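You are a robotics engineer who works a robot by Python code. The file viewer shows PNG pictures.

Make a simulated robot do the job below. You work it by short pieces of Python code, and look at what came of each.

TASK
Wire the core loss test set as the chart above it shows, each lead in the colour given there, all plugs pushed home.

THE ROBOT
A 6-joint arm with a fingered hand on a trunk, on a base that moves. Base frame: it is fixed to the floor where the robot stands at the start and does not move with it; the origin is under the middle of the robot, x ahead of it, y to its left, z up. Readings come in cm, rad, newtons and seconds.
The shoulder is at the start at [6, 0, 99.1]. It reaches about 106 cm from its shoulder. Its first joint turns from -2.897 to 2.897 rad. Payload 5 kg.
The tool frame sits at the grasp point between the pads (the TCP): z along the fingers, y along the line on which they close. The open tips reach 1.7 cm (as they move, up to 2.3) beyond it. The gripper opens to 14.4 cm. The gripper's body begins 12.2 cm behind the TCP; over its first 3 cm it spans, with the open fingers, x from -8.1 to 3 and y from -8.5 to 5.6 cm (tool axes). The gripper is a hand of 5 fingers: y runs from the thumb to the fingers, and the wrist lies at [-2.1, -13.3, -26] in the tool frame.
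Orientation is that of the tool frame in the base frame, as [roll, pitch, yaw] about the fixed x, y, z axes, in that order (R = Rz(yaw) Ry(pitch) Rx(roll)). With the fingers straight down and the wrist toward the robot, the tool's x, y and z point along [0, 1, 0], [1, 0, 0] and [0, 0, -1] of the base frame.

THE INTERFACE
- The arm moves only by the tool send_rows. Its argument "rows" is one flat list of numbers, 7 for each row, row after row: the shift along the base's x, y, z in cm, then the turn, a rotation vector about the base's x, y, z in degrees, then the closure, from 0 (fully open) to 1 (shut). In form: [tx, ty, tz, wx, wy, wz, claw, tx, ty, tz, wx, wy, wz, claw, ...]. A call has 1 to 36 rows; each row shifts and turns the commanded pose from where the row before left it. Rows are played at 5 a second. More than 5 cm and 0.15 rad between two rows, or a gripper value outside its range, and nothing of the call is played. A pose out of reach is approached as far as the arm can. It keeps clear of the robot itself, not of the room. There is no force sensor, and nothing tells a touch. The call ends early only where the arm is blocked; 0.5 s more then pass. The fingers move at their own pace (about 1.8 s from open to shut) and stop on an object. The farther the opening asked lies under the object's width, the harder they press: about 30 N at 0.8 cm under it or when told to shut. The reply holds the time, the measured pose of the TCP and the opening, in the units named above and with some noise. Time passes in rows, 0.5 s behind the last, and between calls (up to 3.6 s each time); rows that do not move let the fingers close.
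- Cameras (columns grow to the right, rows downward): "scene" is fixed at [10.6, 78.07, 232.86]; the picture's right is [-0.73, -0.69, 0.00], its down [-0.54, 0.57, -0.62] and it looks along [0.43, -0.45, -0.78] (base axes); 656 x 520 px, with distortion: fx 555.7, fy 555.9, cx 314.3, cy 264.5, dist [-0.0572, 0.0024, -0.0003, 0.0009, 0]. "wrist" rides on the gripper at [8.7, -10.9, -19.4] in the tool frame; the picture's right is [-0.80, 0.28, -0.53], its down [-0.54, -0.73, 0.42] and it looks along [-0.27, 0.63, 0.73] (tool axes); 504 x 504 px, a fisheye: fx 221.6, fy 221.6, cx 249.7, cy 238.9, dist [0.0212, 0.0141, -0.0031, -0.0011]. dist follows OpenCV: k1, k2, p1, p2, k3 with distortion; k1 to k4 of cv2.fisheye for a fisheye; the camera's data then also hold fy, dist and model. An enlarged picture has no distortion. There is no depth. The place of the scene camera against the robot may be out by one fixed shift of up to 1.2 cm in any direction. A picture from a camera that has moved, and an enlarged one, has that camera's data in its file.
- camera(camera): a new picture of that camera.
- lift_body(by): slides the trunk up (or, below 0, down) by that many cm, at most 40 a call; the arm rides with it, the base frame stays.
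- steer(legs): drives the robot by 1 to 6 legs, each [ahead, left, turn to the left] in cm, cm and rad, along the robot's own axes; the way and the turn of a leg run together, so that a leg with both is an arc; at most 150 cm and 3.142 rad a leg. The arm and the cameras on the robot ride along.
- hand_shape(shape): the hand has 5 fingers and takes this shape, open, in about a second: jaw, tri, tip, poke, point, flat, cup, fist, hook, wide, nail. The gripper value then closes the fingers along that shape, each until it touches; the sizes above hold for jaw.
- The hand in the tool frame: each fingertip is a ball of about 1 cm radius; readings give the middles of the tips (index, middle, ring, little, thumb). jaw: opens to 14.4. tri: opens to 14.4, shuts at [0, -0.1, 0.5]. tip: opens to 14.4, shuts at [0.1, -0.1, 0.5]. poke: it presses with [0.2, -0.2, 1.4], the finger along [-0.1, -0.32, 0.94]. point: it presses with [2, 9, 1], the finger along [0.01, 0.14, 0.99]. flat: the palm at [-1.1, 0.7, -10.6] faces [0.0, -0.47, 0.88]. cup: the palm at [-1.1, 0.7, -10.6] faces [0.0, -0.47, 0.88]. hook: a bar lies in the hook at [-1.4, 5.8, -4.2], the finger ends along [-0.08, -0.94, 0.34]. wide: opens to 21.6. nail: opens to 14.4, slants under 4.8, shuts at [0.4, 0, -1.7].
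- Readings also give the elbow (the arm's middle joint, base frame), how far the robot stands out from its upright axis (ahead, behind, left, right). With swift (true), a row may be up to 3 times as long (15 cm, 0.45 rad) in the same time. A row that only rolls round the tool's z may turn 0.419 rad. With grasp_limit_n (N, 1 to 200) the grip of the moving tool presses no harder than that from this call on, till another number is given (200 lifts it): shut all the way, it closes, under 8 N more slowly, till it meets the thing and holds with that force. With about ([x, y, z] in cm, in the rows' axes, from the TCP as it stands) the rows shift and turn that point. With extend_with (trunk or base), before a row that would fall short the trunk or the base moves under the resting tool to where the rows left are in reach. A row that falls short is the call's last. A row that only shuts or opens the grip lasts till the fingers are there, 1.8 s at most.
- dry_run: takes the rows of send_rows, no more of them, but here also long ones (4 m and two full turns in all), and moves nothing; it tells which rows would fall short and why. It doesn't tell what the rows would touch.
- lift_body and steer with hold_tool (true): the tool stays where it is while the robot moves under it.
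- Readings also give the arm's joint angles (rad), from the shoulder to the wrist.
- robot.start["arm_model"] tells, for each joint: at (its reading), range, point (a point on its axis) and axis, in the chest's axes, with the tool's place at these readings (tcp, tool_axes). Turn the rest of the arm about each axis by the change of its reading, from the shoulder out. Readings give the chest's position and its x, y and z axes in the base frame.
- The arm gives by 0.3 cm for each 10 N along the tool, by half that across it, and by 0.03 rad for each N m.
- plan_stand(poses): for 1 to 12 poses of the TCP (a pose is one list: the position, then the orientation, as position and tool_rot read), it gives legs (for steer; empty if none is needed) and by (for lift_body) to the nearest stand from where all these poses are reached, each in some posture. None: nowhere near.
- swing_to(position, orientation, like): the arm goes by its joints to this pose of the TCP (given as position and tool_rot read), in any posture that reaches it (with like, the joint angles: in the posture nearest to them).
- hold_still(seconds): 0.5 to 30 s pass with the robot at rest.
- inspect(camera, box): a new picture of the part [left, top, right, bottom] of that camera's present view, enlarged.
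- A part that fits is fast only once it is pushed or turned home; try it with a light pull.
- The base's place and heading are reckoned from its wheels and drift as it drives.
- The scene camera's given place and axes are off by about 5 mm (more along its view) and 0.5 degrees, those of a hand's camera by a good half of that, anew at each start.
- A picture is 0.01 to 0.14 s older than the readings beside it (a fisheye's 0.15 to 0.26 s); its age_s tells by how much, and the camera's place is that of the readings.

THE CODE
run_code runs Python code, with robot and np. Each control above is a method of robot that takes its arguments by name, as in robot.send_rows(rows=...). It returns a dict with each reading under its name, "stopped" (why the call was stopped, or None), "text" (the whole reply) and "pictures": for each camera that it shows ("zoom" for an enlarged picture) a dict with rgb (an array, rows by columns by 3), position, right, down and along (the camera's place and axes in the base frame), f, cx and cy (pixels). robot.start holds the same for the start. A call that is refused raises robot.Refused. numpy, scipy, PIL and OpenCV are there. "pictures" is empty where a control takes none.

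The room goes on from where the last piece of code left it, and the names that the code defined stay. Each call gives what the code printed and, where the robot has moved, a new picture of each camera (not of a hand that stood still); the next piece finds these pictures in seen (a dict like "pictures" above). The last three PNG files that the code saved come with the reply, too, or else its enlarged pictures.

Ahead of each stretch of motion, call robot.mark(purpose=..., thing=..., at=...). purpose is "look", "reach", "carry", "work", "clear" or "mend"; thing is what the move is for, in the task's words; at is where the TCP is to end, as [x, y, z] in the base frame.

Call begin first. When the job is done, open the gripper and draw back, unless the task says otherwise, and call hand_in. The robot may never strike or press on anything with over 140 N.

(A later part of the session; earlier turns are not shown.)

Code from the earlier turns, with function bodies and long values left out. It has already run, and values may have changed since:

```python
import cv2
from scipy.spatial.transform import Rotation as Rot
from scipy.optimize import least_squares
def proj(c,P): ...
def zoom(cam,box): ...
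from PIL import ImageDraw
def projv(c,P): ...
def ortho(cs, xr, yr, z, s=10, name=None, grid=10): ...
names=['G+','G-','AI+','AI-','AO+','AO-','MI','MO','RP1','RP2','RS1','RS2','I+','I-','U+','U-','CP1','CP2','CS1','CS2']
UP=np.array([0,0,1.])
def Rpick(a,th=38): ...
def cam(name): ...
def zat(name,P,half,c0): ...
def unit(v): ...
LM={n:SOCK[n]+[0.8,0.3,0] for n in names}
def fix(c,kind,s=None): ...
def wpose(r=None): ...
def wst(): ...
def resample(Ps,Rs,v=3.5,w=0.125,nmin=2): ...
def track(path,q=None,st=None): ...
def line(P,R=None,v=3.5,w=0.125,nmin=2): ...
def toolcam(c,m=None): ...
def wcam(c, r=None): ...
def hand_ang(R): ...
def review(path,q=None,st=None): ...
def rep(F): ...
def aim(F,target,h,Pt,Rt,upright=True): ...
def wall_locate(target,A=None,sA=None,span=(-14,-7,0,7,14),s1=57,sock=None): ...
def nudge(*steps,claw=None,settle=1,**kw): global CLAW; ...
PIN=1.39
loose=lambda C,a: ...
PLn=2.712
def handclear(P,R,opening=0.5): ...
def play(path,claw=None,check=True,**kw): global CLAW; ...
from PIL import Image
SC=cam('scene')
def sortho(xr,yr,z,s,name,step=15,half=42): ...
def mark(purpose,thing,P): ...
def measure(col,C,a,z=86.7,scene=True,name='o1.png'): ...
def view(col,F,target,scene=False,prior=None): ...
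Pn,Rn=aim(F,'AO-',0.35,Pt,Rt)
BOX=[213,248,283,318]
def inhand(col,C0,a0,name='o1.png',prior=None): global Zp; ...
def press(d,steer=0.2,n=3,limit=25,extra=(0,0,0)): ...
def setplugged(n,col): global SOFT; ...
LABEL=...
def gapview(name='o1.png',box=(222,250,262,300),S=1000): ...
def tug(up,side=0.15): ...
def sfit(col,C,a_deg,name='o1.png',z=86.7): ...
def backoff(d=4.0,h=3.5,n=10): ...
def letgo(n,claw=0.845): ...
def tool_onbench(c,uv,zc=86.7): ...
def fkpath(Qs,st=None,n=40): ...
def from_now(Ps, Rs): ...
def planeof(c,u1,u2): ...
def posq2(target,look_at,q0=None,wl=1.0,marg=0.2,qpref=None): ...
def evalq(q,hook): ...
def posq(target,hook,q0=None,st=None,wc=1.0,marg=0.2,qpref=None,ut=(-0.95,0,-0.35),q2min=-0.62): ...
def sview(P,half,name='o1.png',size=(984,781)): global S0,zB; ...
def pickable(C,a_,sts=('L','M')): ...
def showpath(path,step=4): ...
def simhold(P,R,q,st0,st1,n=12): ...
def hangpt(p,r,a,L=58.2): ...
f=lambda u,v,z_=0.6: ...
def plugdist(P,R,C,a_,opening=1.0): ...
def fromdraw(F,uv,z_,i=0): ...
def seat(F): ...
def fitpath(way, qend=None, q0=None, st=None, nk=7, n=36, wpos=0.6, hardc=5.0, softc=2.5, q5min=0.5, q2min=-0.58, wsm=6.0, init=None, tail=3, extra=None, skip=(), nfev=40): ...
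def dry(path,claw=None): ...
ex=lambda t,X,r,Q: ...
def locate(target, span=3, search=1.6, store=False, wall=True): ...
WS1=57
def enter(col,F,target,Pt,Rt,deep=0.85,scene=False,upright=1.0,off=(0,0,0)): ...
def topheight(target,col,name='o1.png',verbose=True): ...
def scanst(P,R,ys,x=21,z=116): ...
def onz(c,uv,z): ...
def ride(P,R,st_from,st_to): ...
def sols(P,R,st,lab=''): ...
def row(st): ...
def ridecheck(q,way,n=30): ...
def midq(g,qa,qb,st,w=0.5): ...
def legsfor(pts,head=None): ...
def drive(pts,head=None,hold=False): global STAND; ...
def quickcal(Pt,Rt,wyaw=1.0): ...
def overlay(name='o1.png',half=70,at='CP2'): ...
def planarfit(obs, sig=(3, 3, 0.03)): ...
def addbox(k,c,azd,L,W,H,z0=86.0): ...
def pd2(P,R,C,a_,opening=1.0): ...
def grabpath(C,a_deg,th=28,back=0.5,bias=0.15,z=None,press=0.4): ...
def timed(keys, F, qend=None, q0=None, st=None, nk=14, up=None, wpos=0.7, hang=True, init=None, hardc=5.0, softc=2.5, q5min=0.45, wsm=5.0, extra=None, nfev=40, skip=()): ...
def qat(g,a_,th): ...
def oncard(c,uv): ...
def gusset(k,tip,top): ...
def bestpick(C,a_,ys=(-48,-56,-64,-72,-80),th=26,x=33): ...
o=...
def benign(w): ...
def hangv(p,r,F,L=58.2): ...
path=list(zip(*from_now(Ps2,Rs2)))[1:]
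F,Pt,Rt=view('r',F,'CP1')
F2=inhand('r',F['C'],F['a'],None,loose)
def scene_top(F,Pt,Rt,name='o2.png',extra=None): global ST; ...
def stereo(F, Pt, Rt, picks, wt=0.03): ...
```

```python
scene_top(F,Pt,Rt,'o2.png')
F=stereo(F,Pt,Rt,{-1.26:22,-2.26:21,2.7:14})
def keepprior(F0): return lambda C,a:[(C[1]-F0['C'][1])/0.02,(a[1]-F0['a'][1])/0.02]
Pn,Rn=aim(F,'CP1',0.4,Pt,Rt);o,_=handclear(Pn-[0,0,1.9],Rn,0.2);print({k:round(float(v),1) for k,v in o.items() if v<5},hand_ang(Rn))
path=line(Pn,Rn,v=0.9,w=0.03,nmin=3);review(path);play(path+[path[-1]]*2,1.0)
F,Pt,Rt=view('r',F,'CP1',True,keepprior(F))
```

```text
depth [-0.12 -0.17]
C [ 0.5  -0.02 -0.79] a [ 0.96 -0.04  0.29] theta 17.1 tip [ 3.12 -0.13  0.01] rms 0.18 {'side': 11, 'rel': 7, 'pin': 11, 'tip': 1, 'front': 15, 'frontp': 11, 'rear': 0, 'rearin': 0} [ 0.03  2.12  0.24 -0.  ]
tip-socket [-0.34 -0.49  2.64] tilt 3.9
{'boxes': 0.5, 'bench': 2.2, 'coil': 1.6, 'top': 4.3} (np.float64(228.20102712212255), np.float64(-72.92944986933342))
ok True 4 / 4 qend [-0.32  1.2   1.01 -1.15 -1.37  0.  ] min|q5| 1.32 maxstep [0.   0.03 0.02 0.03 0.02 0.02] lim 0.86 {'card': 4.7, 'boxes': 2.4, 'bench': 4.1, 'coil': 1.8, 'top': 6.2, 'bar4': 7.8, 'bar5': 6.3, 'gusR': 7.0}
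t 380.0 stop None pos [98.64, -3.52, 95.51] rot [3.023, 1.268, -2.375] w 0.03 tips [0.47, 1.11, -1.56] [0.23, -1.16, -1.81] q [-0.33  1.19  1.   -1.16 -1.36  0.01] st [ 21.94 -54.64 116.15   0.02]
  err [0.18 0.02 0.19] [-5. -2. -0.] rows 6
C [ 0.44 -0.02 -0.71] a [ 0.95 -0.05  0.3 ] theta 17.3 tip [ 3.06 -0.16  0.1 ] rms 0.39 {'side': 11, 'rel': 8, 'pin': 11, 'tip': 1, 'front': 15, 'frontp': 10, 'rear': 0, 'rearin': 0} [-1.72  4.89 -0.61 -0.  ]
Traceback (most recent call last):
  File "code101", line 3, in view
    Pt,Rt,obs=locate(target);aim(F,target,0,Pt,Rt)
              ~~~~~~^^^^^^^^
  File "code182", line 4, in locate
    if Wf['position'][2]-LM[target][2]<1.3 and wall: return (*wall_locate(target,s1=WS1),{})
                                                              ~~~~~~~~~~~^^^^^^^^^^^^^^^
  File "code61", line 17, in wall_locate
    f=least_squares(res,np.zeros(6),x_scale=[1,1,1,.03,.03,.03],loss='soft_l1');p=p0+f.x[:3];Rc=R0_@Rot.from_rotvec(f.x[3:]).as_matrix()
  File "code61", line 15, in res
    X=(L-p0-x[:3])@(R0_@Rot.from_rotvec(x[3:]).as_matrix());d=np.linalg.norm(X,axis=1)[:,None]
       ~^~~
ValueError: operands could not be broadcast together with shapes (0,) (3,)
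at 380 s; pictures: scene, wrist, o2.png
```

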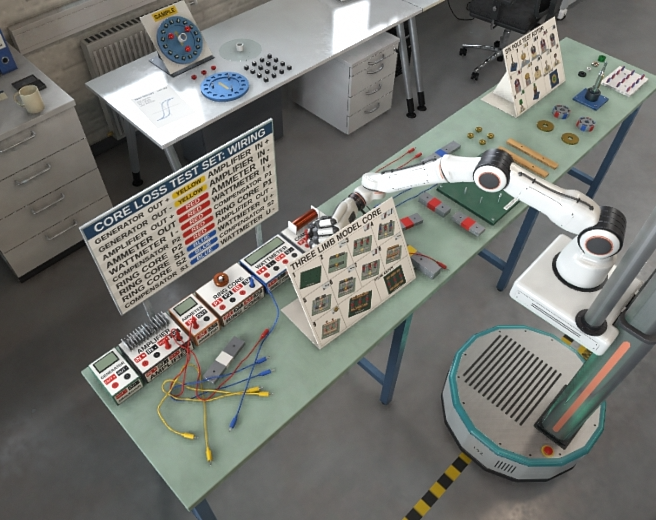

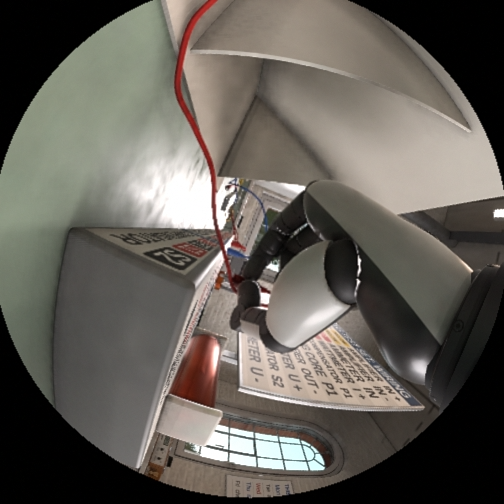

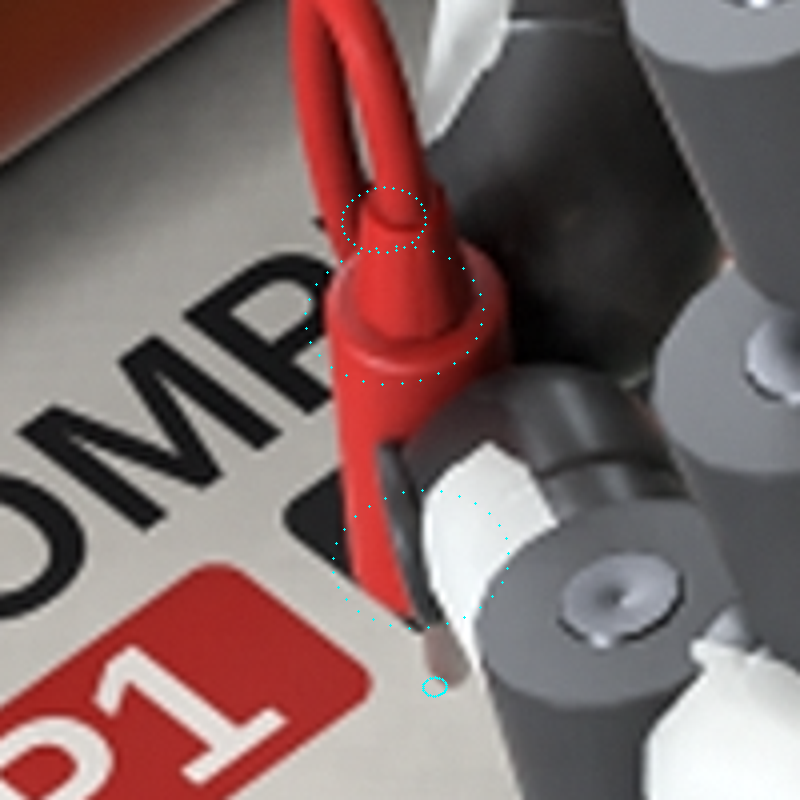

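```python
OFFS=dict(d=np.array([0,0,0.21]),r=np.eye(3))
if '_locate0' not in globals(): _locate0=locate
def locate(target,span=3,search=1.6,store=False,wall=True):
    P,R=wpose();h=(P+R@toolcam({})['position'])[2]+OFFS['d'][2]-LM[target][2];i=names.index(target)
    if h>=1.3:
        Pt,Rt,obs=_locate0(target,span,search,store,False)
        if len(obs)>=3: OFFS.update(d=Pt-P,r=Rt@R.T);return Pt,Rt,obs
    if wall and i<=11:
        try: Pt,Rt=wall_locate(target,s1=WS1);return Pt,Rt,{}
        except Exception as e: print('wall fails',e)
    print('by readings');return P+OFFS['d'],OFFS['r']@R,{}
if '_quickcal0' not in globals(): _quickcal0=quickcal
def quickcal(Pt,Rt,wyaw=1.0):
    _quickcal0(Pt,Rt,wyaw);P,R=wpose();OFFS.update(d=Pt-P,r=Rt@R.T)
F,Pt,Rt=view('r',F,'CP1',True,keepprior(F))
Sf,u0,v0=ST;print('socket in scene pic',(proj(Sf,LM['CP1'])-[u0,v0]+.5)*4)
```

```text
C [ 0.45 -0.02 -0.71] a [ 0.95 -0.05  0.29] theta 17.0 tip [ 3.07 -0.16  0.09] rms 0.35 {'side': 11, 'rel': 8, 'pin': 11, 'tip': 1, 'front': 15, 'frontp': 10, 'rear': 0, 'rearin': 0} [-1.34  5.42 -1.15 -0.01]
by readings
tip-socket [0.27 0.05 0.62] tilt 1.0
  along view 0.12 across -0.25 axis [ 0.01 -0.01 -1.  ]
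socket in scene pic [441.06 769.13]
at 380 s; pictures: o1.png, o2.png
```

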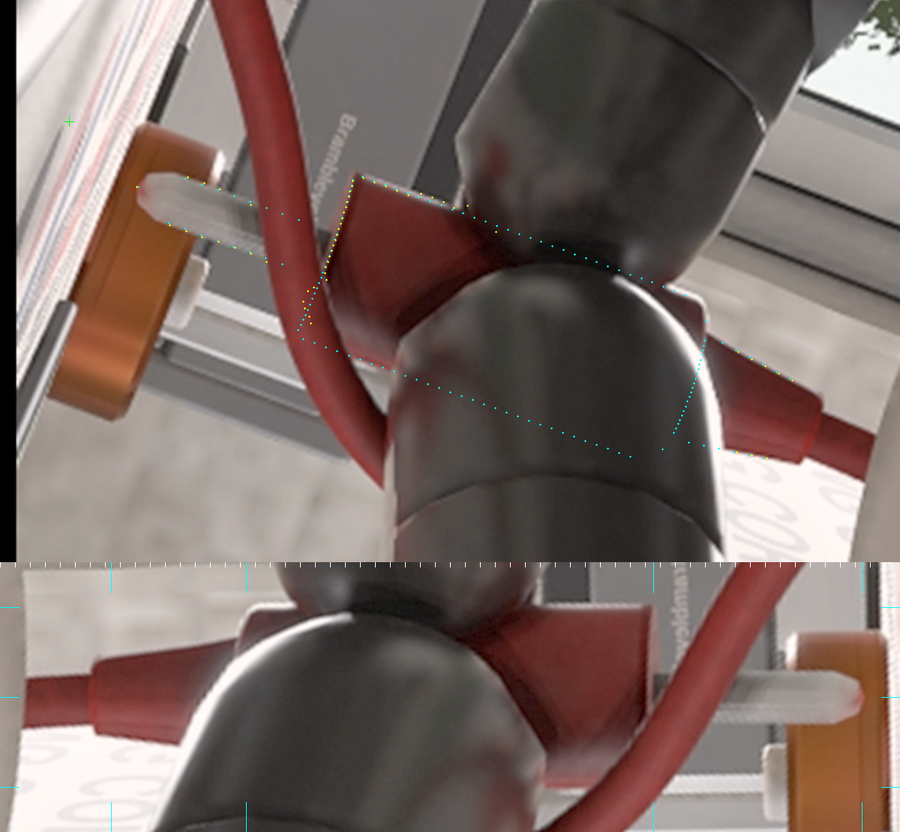

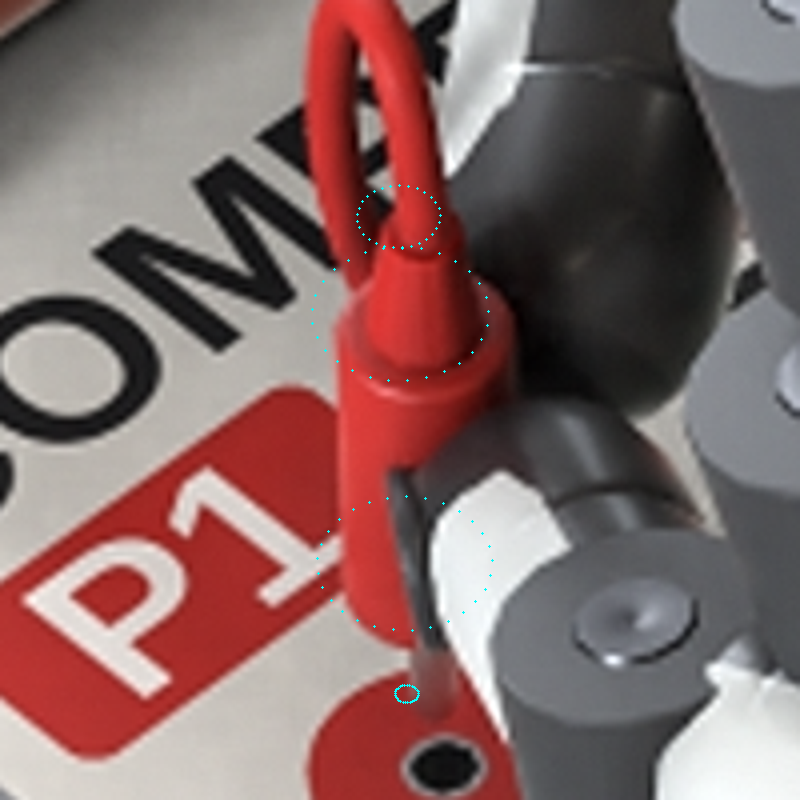

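```python
def graze(F,name='o1.png',up=1.2,down=1.6,half=2.0,sx=220,sy=420):
    # picture in the plane of the plug's axis, facing the wrist camera: the axis runs down the middle
    z=zoom('wrist',BOX);c=toolcam(z);a=F['a'];v=F['tip']-c['position'];b=unit(np.cross(a,v))
    s=np.arange(-half,half,1/sx);t=np.arange(-up,down,1/sy);P=F['tip']+t[:,None,None]*a+s[None,:,None]*b
    uv=projv(c,P).astype(np.float32);im=cv2.remap(np.ascontiguousarray(z['rgb']),uv[...,0],uv[...,1],cv2.INTER_CUBIC).astype(float)
    lo,hi=np.percentile(im,2),np.percentile(im,99.5);I=Image.fromarray((255*np.clip((im-lo)/(hi-lo),0,1)**1.5).astype(np.uint8));D=ImageDraw.Draw(I)
    for k in np.arange(-1,1.01,0.2): D.line([(k+half)*sx,0,(k+half)*sx,14+10*(abs(k)<.01)],fill='lime');D.line([(k+half)*sx,I.size[1]-14,(k+half)*sx,I.size[1]],fill='lime')
    for k in np.arange(0,down,0.2): D.line([0,(k+up)*sy,14,(k+up)*sy],fill='lime');D.text((16,(k+up)*sy-5),'%.1f'%k,fill='lime')
    for y in range(0,I.size[1],12): D.point([half*sx,y],fill='cyan')
    I.save(name);print('picture right = world',(wpose()[1]@b).round(2))
graze(F,up=0.5,down=1.3,sy=500)
```

```text
picture right = world [ 0.97 -0.25  0.01]
at 380 s; pictures: o1.png
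```

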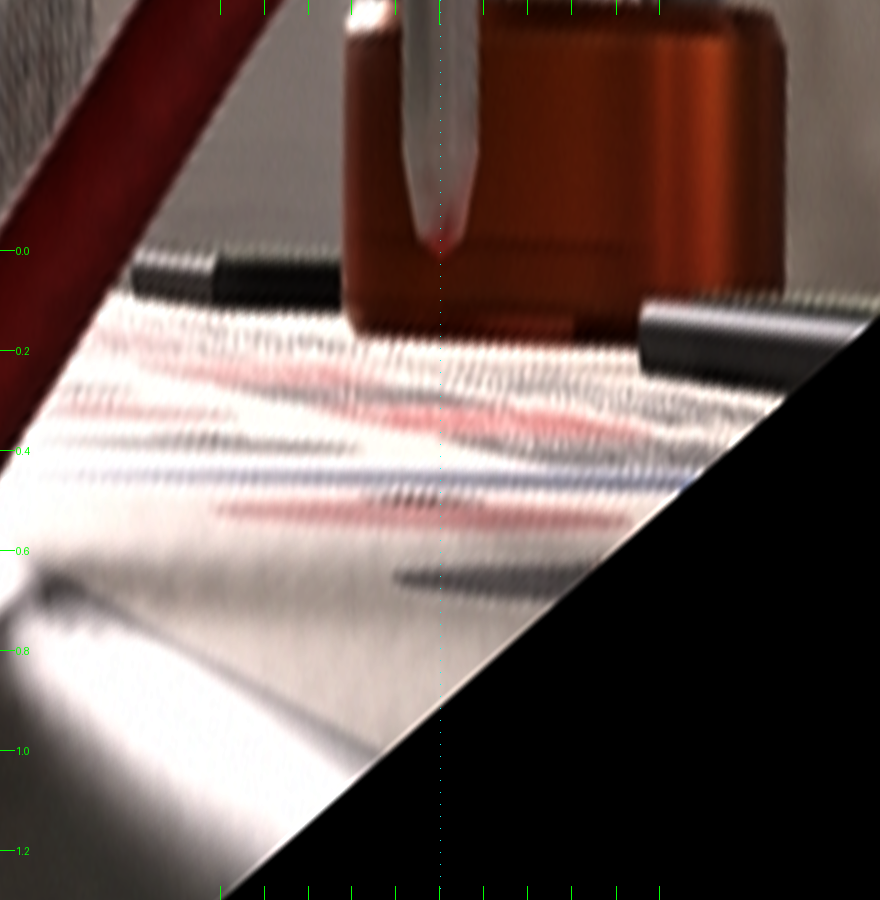

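```python
mark('work','plug into '+LABEL['CP1'],wpose()[0]-[0,0,1.9])
nudge([-0.09,-0.01,-0.2],[0,0,-0.25],[0,0,-0.3],[0,0,-0.3],[0,0,-0.3],claw=1.0,settle=1)
F,Pt,Rt=view('r',F,'CP1',True,keepprior(F));seat(F)
```

```text
t 381.9 stop None pos [98.52, -3.51, 94.21] rot [3.023, 1.268, -2.375] w 0.0 tips [0.47, 1.11, -1.56] [0.23, -1.23, -1.82] q [-0.33  1.21  0.99 -1.15 -1.36 -0.01] st [ 21.92 -54.65 116.15   0.02]
C [ 0.27 -0.02 -0.4 ] a [ 0.91 -0.08  0.4 ] theta 23.4 tip [ 2.78 -0.24  0.68] rms 1.01 {'side': 3, 'rel': 7, 'pin': 0, 'tip': 0, 'front': 11, 'frontp': 10, 'rear': 0, 'rearin': 0} [ 1.84 -0.    1.3   0.01]
by readings
tip-socket [ 0.65  0.49 -0.59] tilt 6.7
  along view 0.65 across -0.50 axis [ 0.11  0.05 -0.99]
tips along/perp (index, thumb) [-0.37, 1.14, -0.5, 1.29]
at 382 s; pictures: scene, wrist, o1.png, o2.png
```

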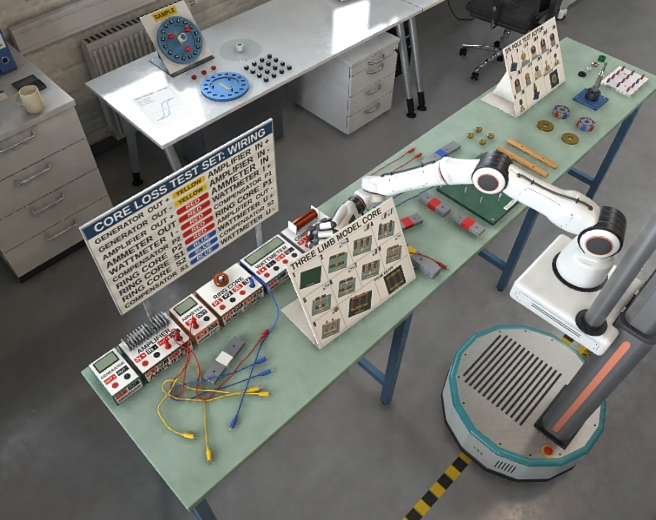

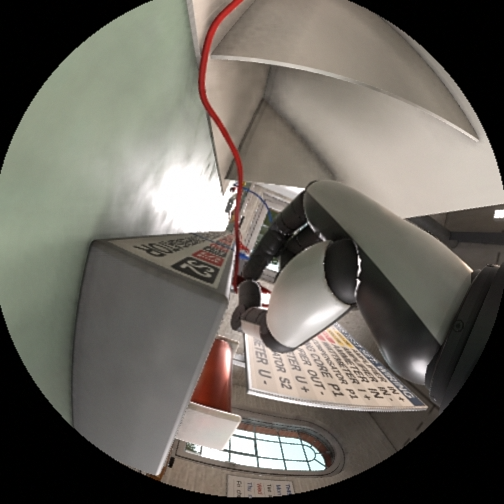

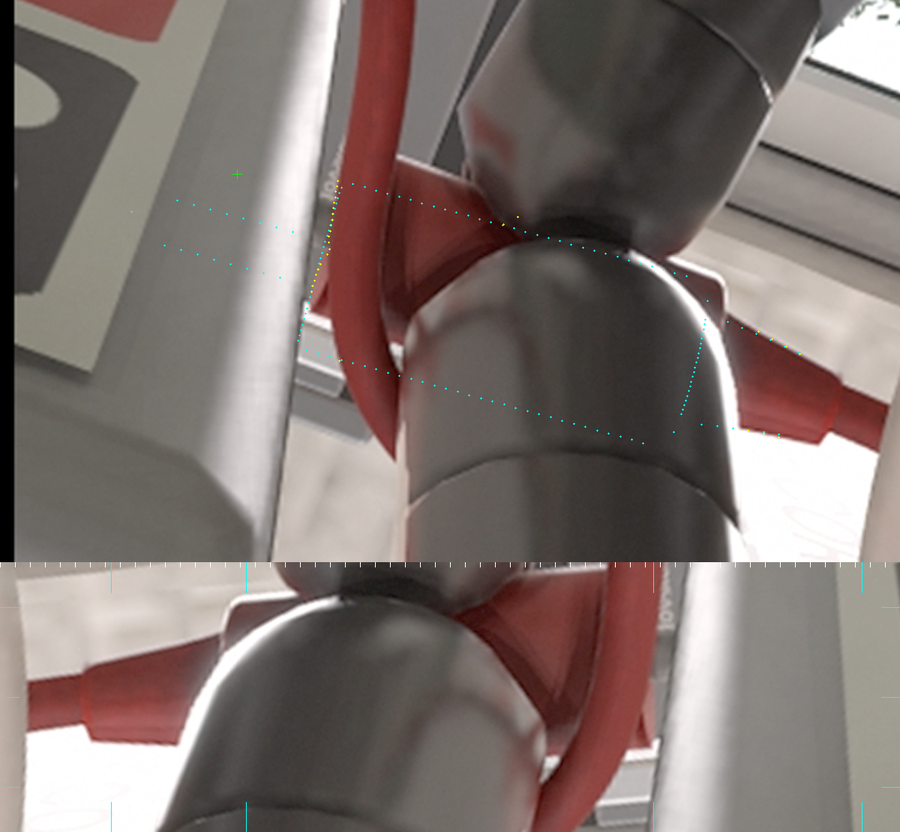

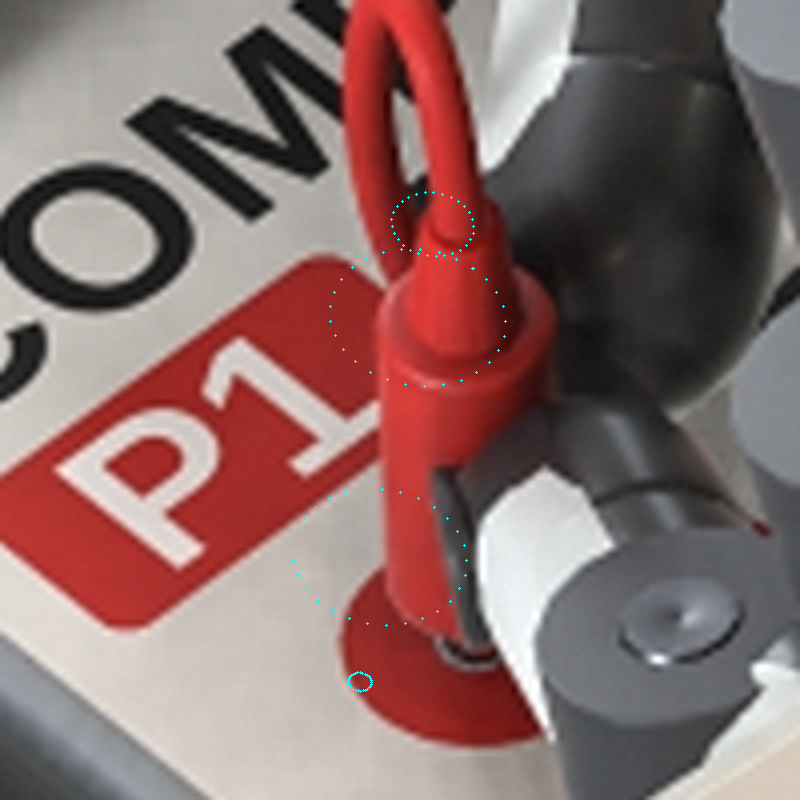

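```python
def homecheck(n,name='o2.png',col=None):
    C=LM[n]+[0,0,PLn/2];Sz=zat('scene',C,27,SC);Sf=fix(Sz,'scene');u0,v0=(proj(Sf,C+[0,0,.3])-100).astype(int)
    I=Image.fromarray(Sz['rgb'][v0:v0+200,u0:u0+200]).resize((800,800),Image.BICUBIC);D=ImageDraw.Draw(I)
    for h,r in((0,.6),(PLn-.1,.6),(PLn+.9,.28)):
        for ph in np.linspace(0,6.28,30):
            u,v=(proj(Sf,LM[n]+[r*np.cos(ph),r*np.sin(ph),h])-[u0,v0]+.5)*4;D.ellipse([u-1,v-1,u+1,v+1],fill='cyan')
    if name: I.save(name)
    return I
press(1.1,steer=0.05,n=3,limit=25)
homecheck('CP1');gapview('o1.png',(215,255,265,305),700)
```

```text
t 383.0 stop None pos [98.67, -3.48, 93.71] rot [3.014, 1.273, -2.383] w 0.0 tips [0.5, 1.16, -1.45] [0.15, -1.12, -1.83] q [-0.33  1.23  0.98 -1.15 -1.36 -0.01] st [ 21.84 -54.73 116.21   0.02]
at 383 s; pictures: scene, wrist, o2.png, o1.png
```

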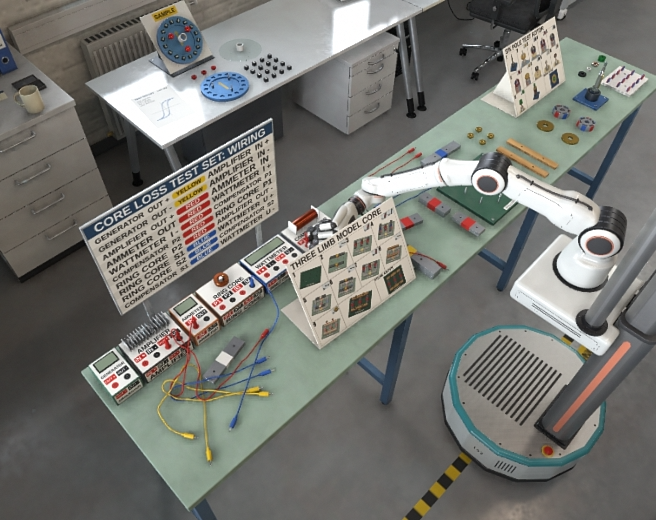

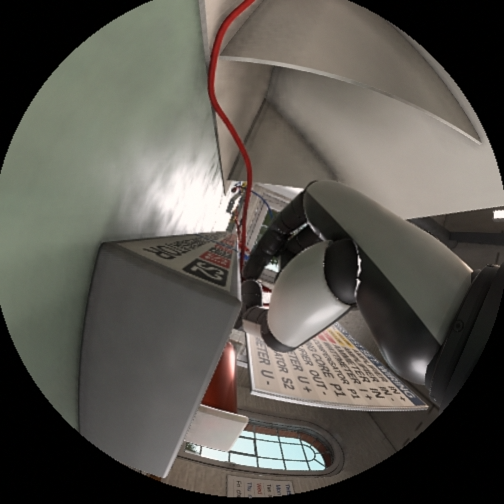

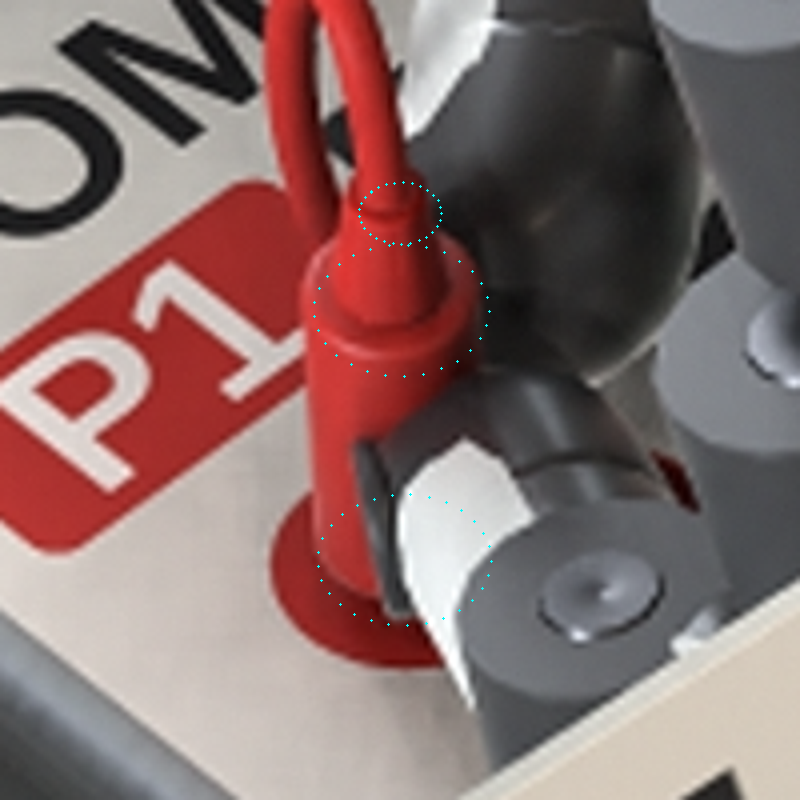

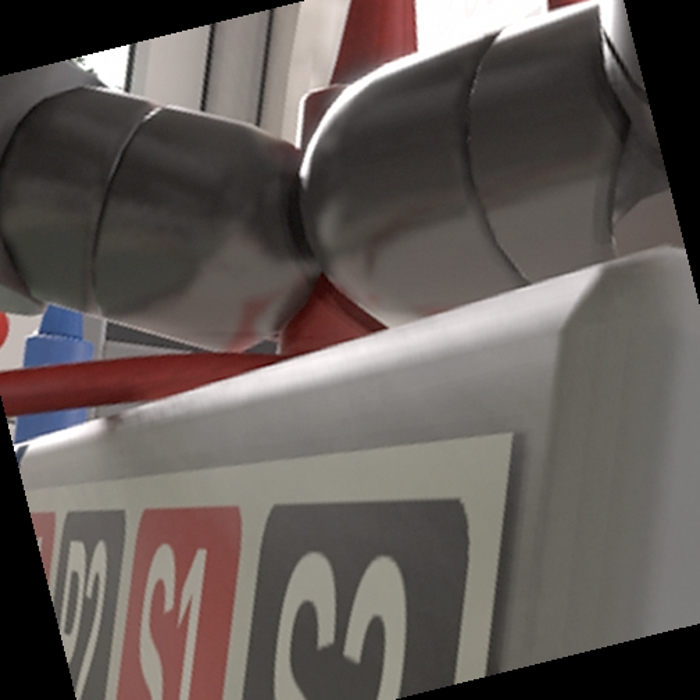

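```python
press(0.5,steer=0.0,n=2,limit=30,extra=(-0.08,-0.07,0))
homecheck('CP1');gapview('o1.png',(215,255,265,305),700)
```

```text
t 383.9 stop None pos [98.57, -3.55, 93.35] rot [3.008, 1.274, -2.392] w 0.0 tips [0.5, 1.16, -1.45] [0.15, -1.12, -1.83] q [-0.32  1.24  0.98 -1.14 -1.37 -0.02] st [ 21.86 -54.73 116.21   0.02]
at 384 s; pictures: scene, wrist, o2.png, o1.png
```

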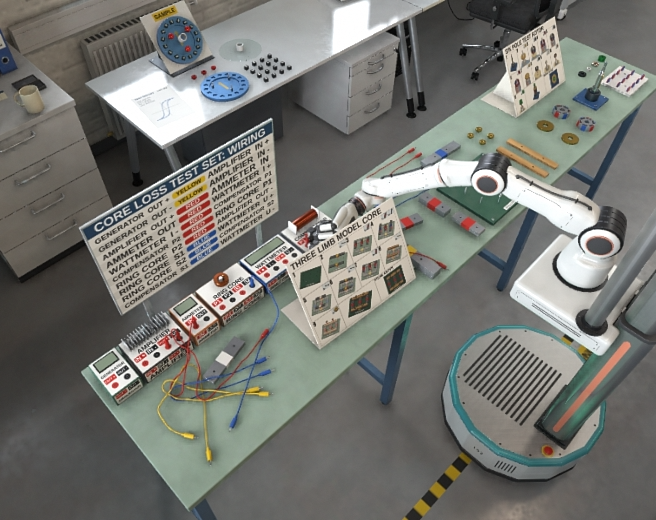

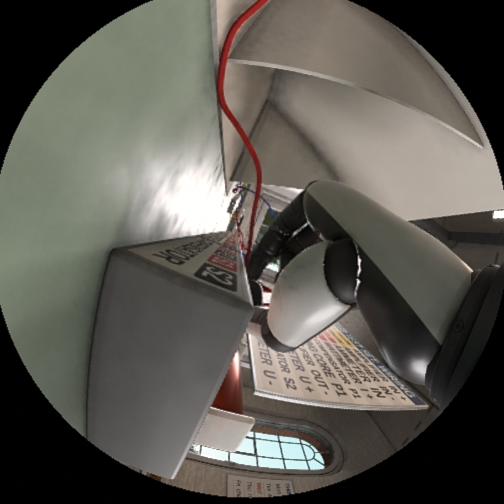

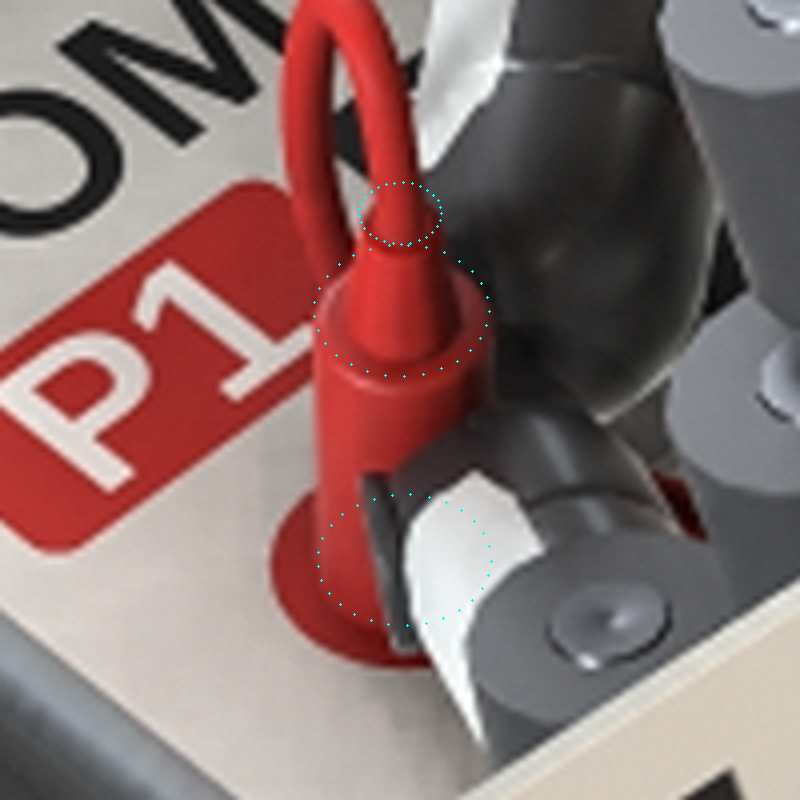

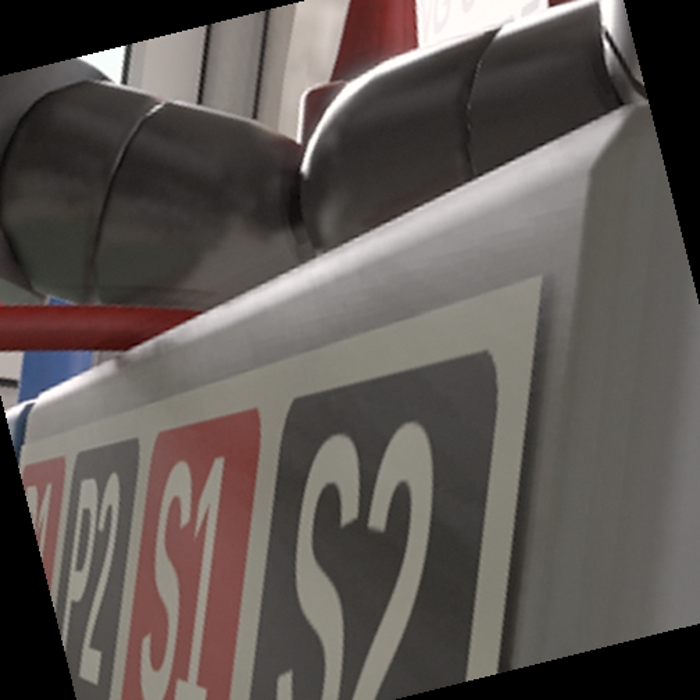

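```python
tug(1.15,side=0.0)
A=homecheck('CP1',None);B_=homecheck('RS2',None);Image.fromarray(np.hstack([np.array(A)[:,150:650],np.array(B_)[:,150:650]])).save('o2.png')
```

```text
t 384.6 stop None pos [98.41, -3.66, 93.38] rot [2.997, 1.268, -2.403] w 0.0 tips [0.48, 1.04, -1.38] [0.15, -1.12, -1.83] q [-0.32  1.22  0.99 -1.14 -1.36 -0.02] st [ 21.88 -54.5  116.12   0.02]
at 385 s; pictures: scene, wrist, o1.png, o2.png
```

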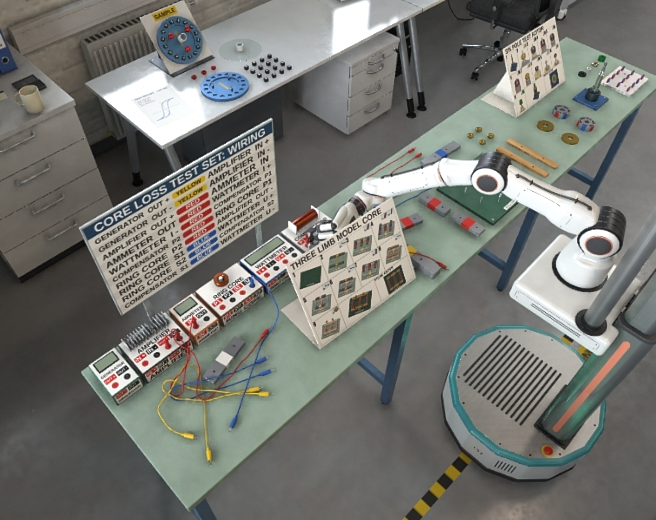

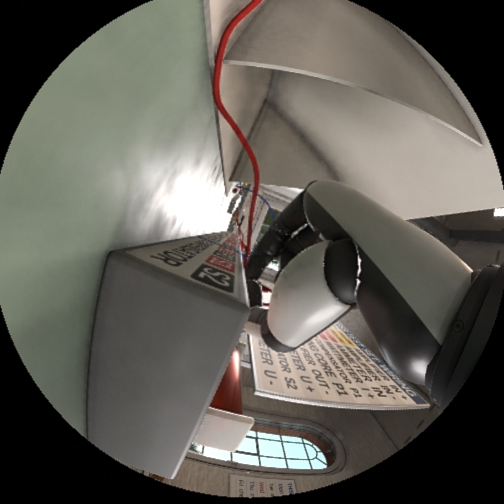

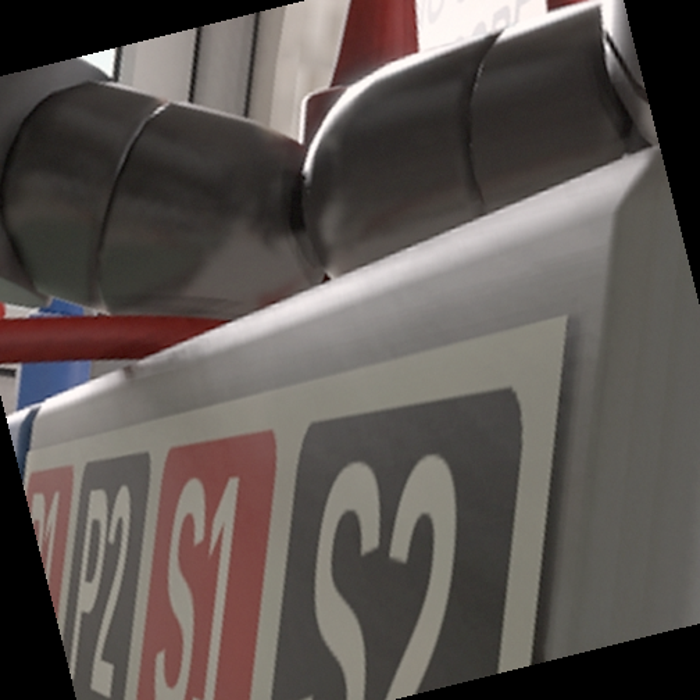

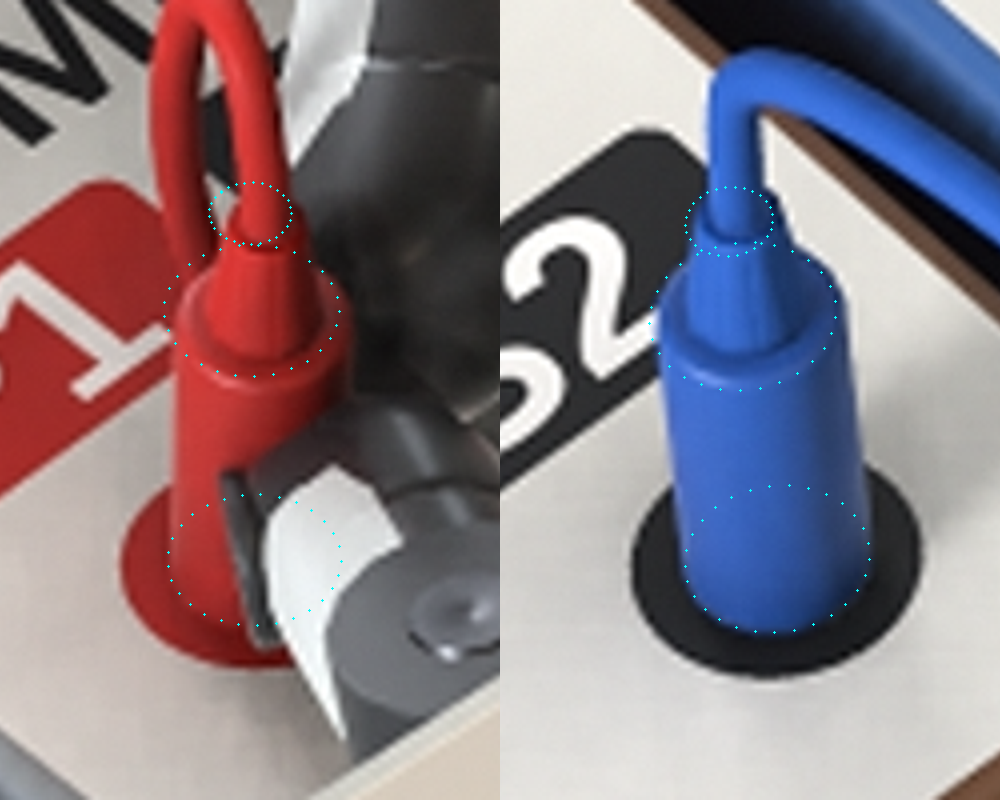

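```python
setplugged('CP1','r')
addbox('bar5',(72,-31.9),-2,24,4.2,3.4)
B5=sfit('r',(61.3,-37.1),180,z=86.65)
def align(R,v,w):
    u=R@unit(v);ax=np.cross(u,w);return Rot.from_rotvec(unit(ax)*np.arccos(np.clip(u@w,-1,1))).as_matrix()@R
Rk=align(Rpick(190,0),[-0.1,-0.32,0.94],-UP);KT=np.array([0.2,-0.2,1.4]);Pk=np.array([62.3,-35.3,96])-Rk@KT
qs=sols(Pk,Rk,wst(),'poke');qe=[q for q in qs if q[4]<0][0]
pre=backoff(3.5,4.5);Q0,ok=track(resample(*pre,1.5,0.1))
Ps,Rs,Q=fitpath([[90,-25,102],[79,-39,104]],qe,Q0[-1],nk=7)
Ps=pre[0][:-1]+Ps;Rs=pre[1][:-1]+Rs
path=resample(Ps,Rs,2.8,0.13);review(path);showpath(path,3);print(dry(path))
```

```text
r [ 61.08 -36.96  86.65] az -179.4 [62] [0.54]
poke [([-0.03, 0.4, 2.08, -1.7, -1.49, 1.24], ('card', 7.1)), ([-0.03, 0.4, 2.08, 0.58, 1.49, -2.77], ('card', 7.1))]
cost 1.8 pos err 0.1
ok True 27 / 27 qend [-0.03  0.4   2.08 -1.7  -1.49  1.24] min|q5| 1.37 maxstep [0.03 0.08 0.09 0.05 0.01 0.11] lim 0.49 {'card': 4.9, 'boxes': 0.8, 'bench': 2.6, 'coil': 2.1, 'cardfoot': 7.3, 'top': 4.7, 'bar4': 5.9, 'bar5': 4.7, 'gusR': 5.1, 'pCP1': 0.3}
[96. -9. 94.] [228. -73.] [-0.32  1.21  1.02 -1.13 -1.37 -0.03]
[ 94. -13.  98.] [226. -70.] [-0.28  1.03  1.24 -1.13 -1.4   0.04]
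[ 93. -17. 100.] [216. -58.] [-0.22  0.94  1.34 -1.13 -1.42  0.37]
[ 91. -23. 101.] [201. -43.] [-0.15  0.85  1.45 -1.14 -1.43  0.71]
[ 88. -29. 103.] [185. -23.] [-0.04  0.74  1.58 -1.21 -1.46  1.01]
[ 84. -35. 104.] [175.  -9.] [ 0.05  0.62  1.7  -1.31 -1.49  1.18]
[ 78. -39. 104.] [175.  -2.] [ 0.11  0.51  1.84 -1.46 -1.52  1.25]
[ 70. -39. 102.] [181.   2.] [ 0.08  0.43  1.96 -1.59 -1.52  1.25]
[ 64. -37. 100.] [187.   6.] [-0.01  0.4   2.06 -1.68 -1.49  1.24]
True
at 385 s; pictures: scene, wrist, o1.png
```

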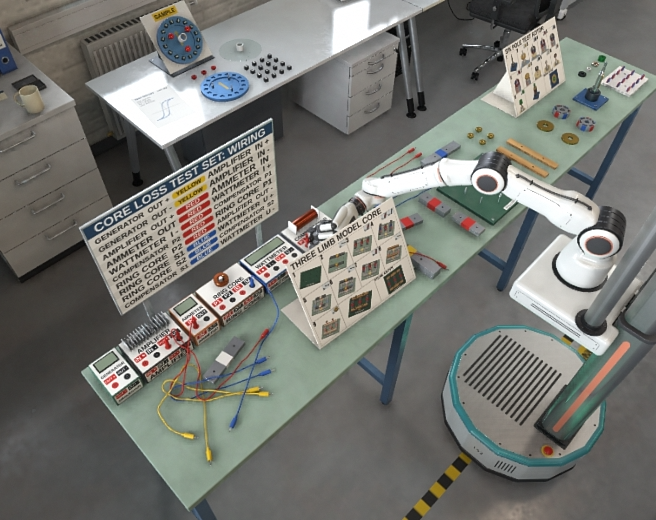

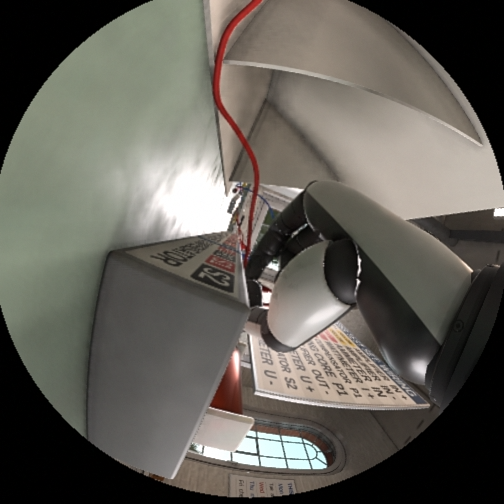

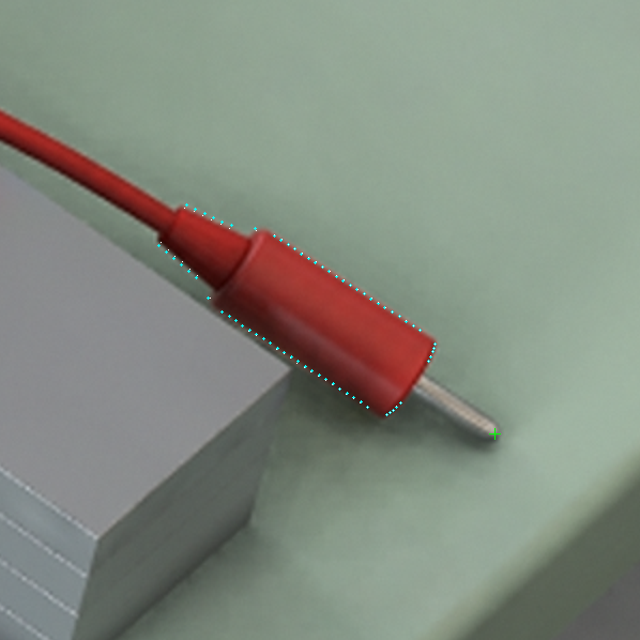

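```python
letgo('CP1')
pre=backoff(3.5,4.5);Ps=pre[0][:-1]+Ps[9:];Rs=pre[1][:-1]+Rs[9:]
path=resample(Ps,Rs,2.8,0.13);review(path);assert dry(path)
mark('mend','red lead',Pk-[0,0,9.5]);play(path+[path[-1]])
B5=measure('r',B5['C'],B5['a'],86.65,False);homecheck('CP1')
```

```text
t 386.0 stop None pos [98.46, -3.62, 93.62] rot [3.008, 1.269, -2.392] w 2.49 tips [0.29, 2.2, -1.6] [0.29, -2.54, -1.76] q [-0.32  1.22  1.   -1.14 -1.37 -0.02] st [ 21.83 -54.53 116.16   0.02]
ok True 27 / 27 qend [-0.03  0.4   2.08 -1.7  -1.49  1.24] min|q5| 1.37 maxstep [0.03 0.08 0.09 0.05 0.01 0.11] lim 0.49 {'card': 4.9, 'boxes': 1.1, 'bench': 2.9, 'coil': 2.1, 'cardfoot': 7.4, 'top': 4.9, 'bar4': 6.1, 'bar5': 4.8, 'gusR': 5.2, 'pCP1': 0.2}
t 392.8 stop None pos [64.48, -32.64, 97.52] rot [2.815, -0.099, -2.912] w 2.33 tips [0.43, 2.19, -1.65] [0.28, -2.27, -1.73] q [-0.03  0.39  2.08 -1.7  -1.49  1.24] st [ 21.81 -54.66 116.1    0.02]
  err [-0.19  0.03  0.06] [-1. -2. -0.] rows 28
r C [ 61.14 -36.29  86.65] a [-0.89 -0.45 -0.  ] az -153.3 [68] [0.78]
at 393 s; pictures: scene, wrist, o1.png, o2.png
```

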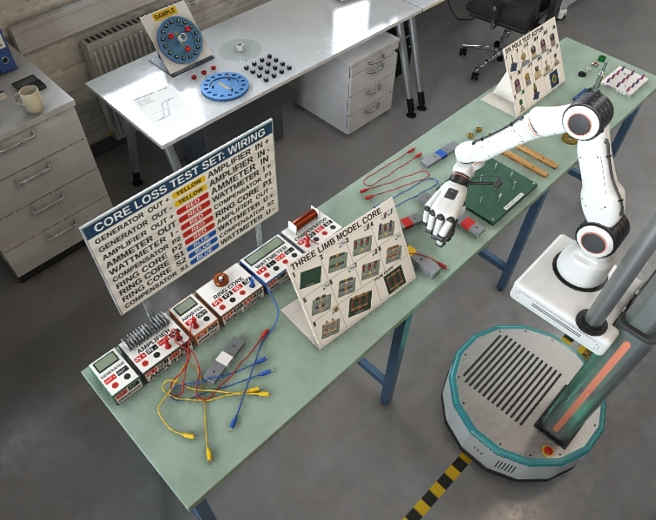

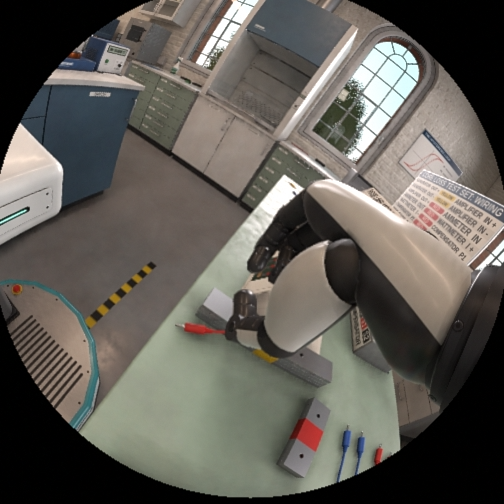

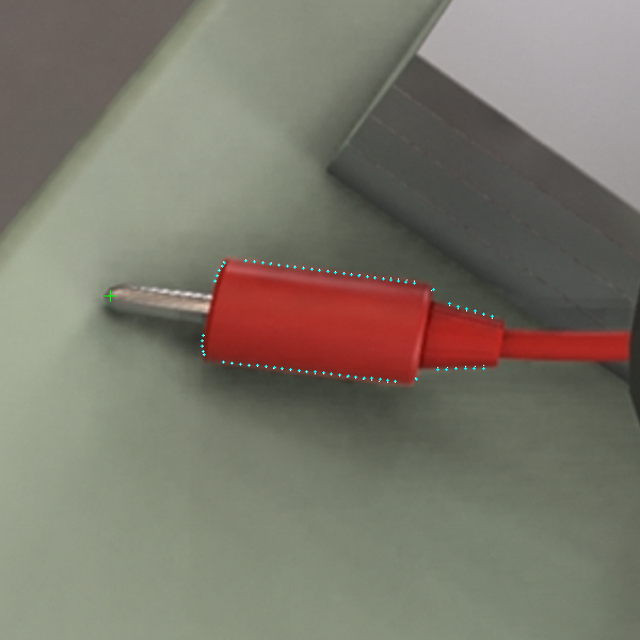

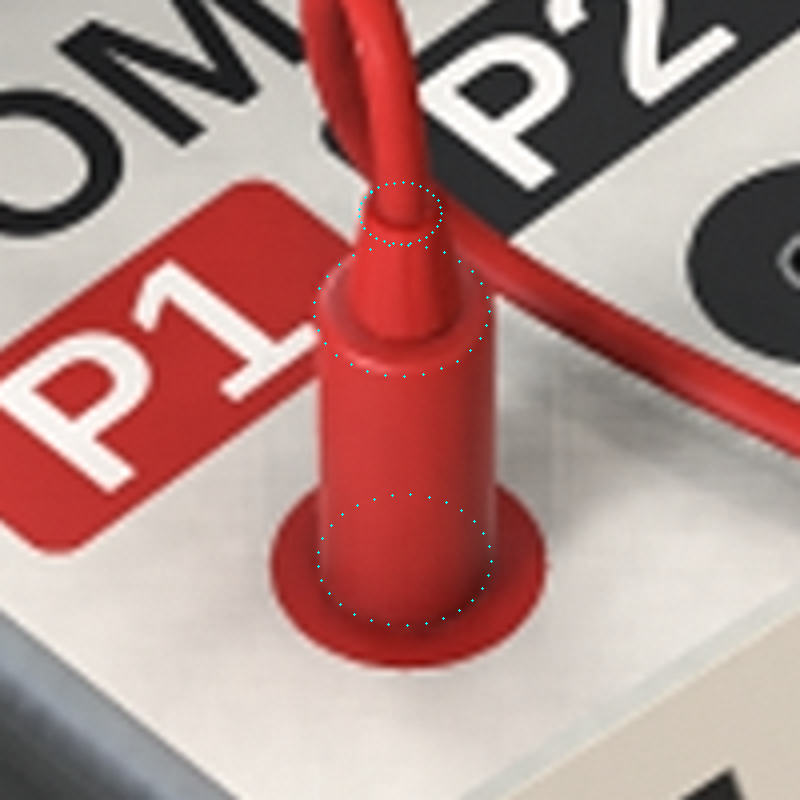

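```python
B5s=measure('r',B5['C'],B5['a'],None,True)
Wf=wcam(cam('wrist'));cs_=[wcam(zat('wrist',np.array([63,-36,86.3]),60,Wf))]
ortho(cs_,(54,74),(-46,-26),86.1,40,'o2.png',2)
```

```text
r C [ 61.1  -36.59  87.14] a [-0.91 -0.26 -0.33] az -163.7 [68, 62] [0.36, 0.72]
at 393 s; pictures: o1.png, o2.png
```

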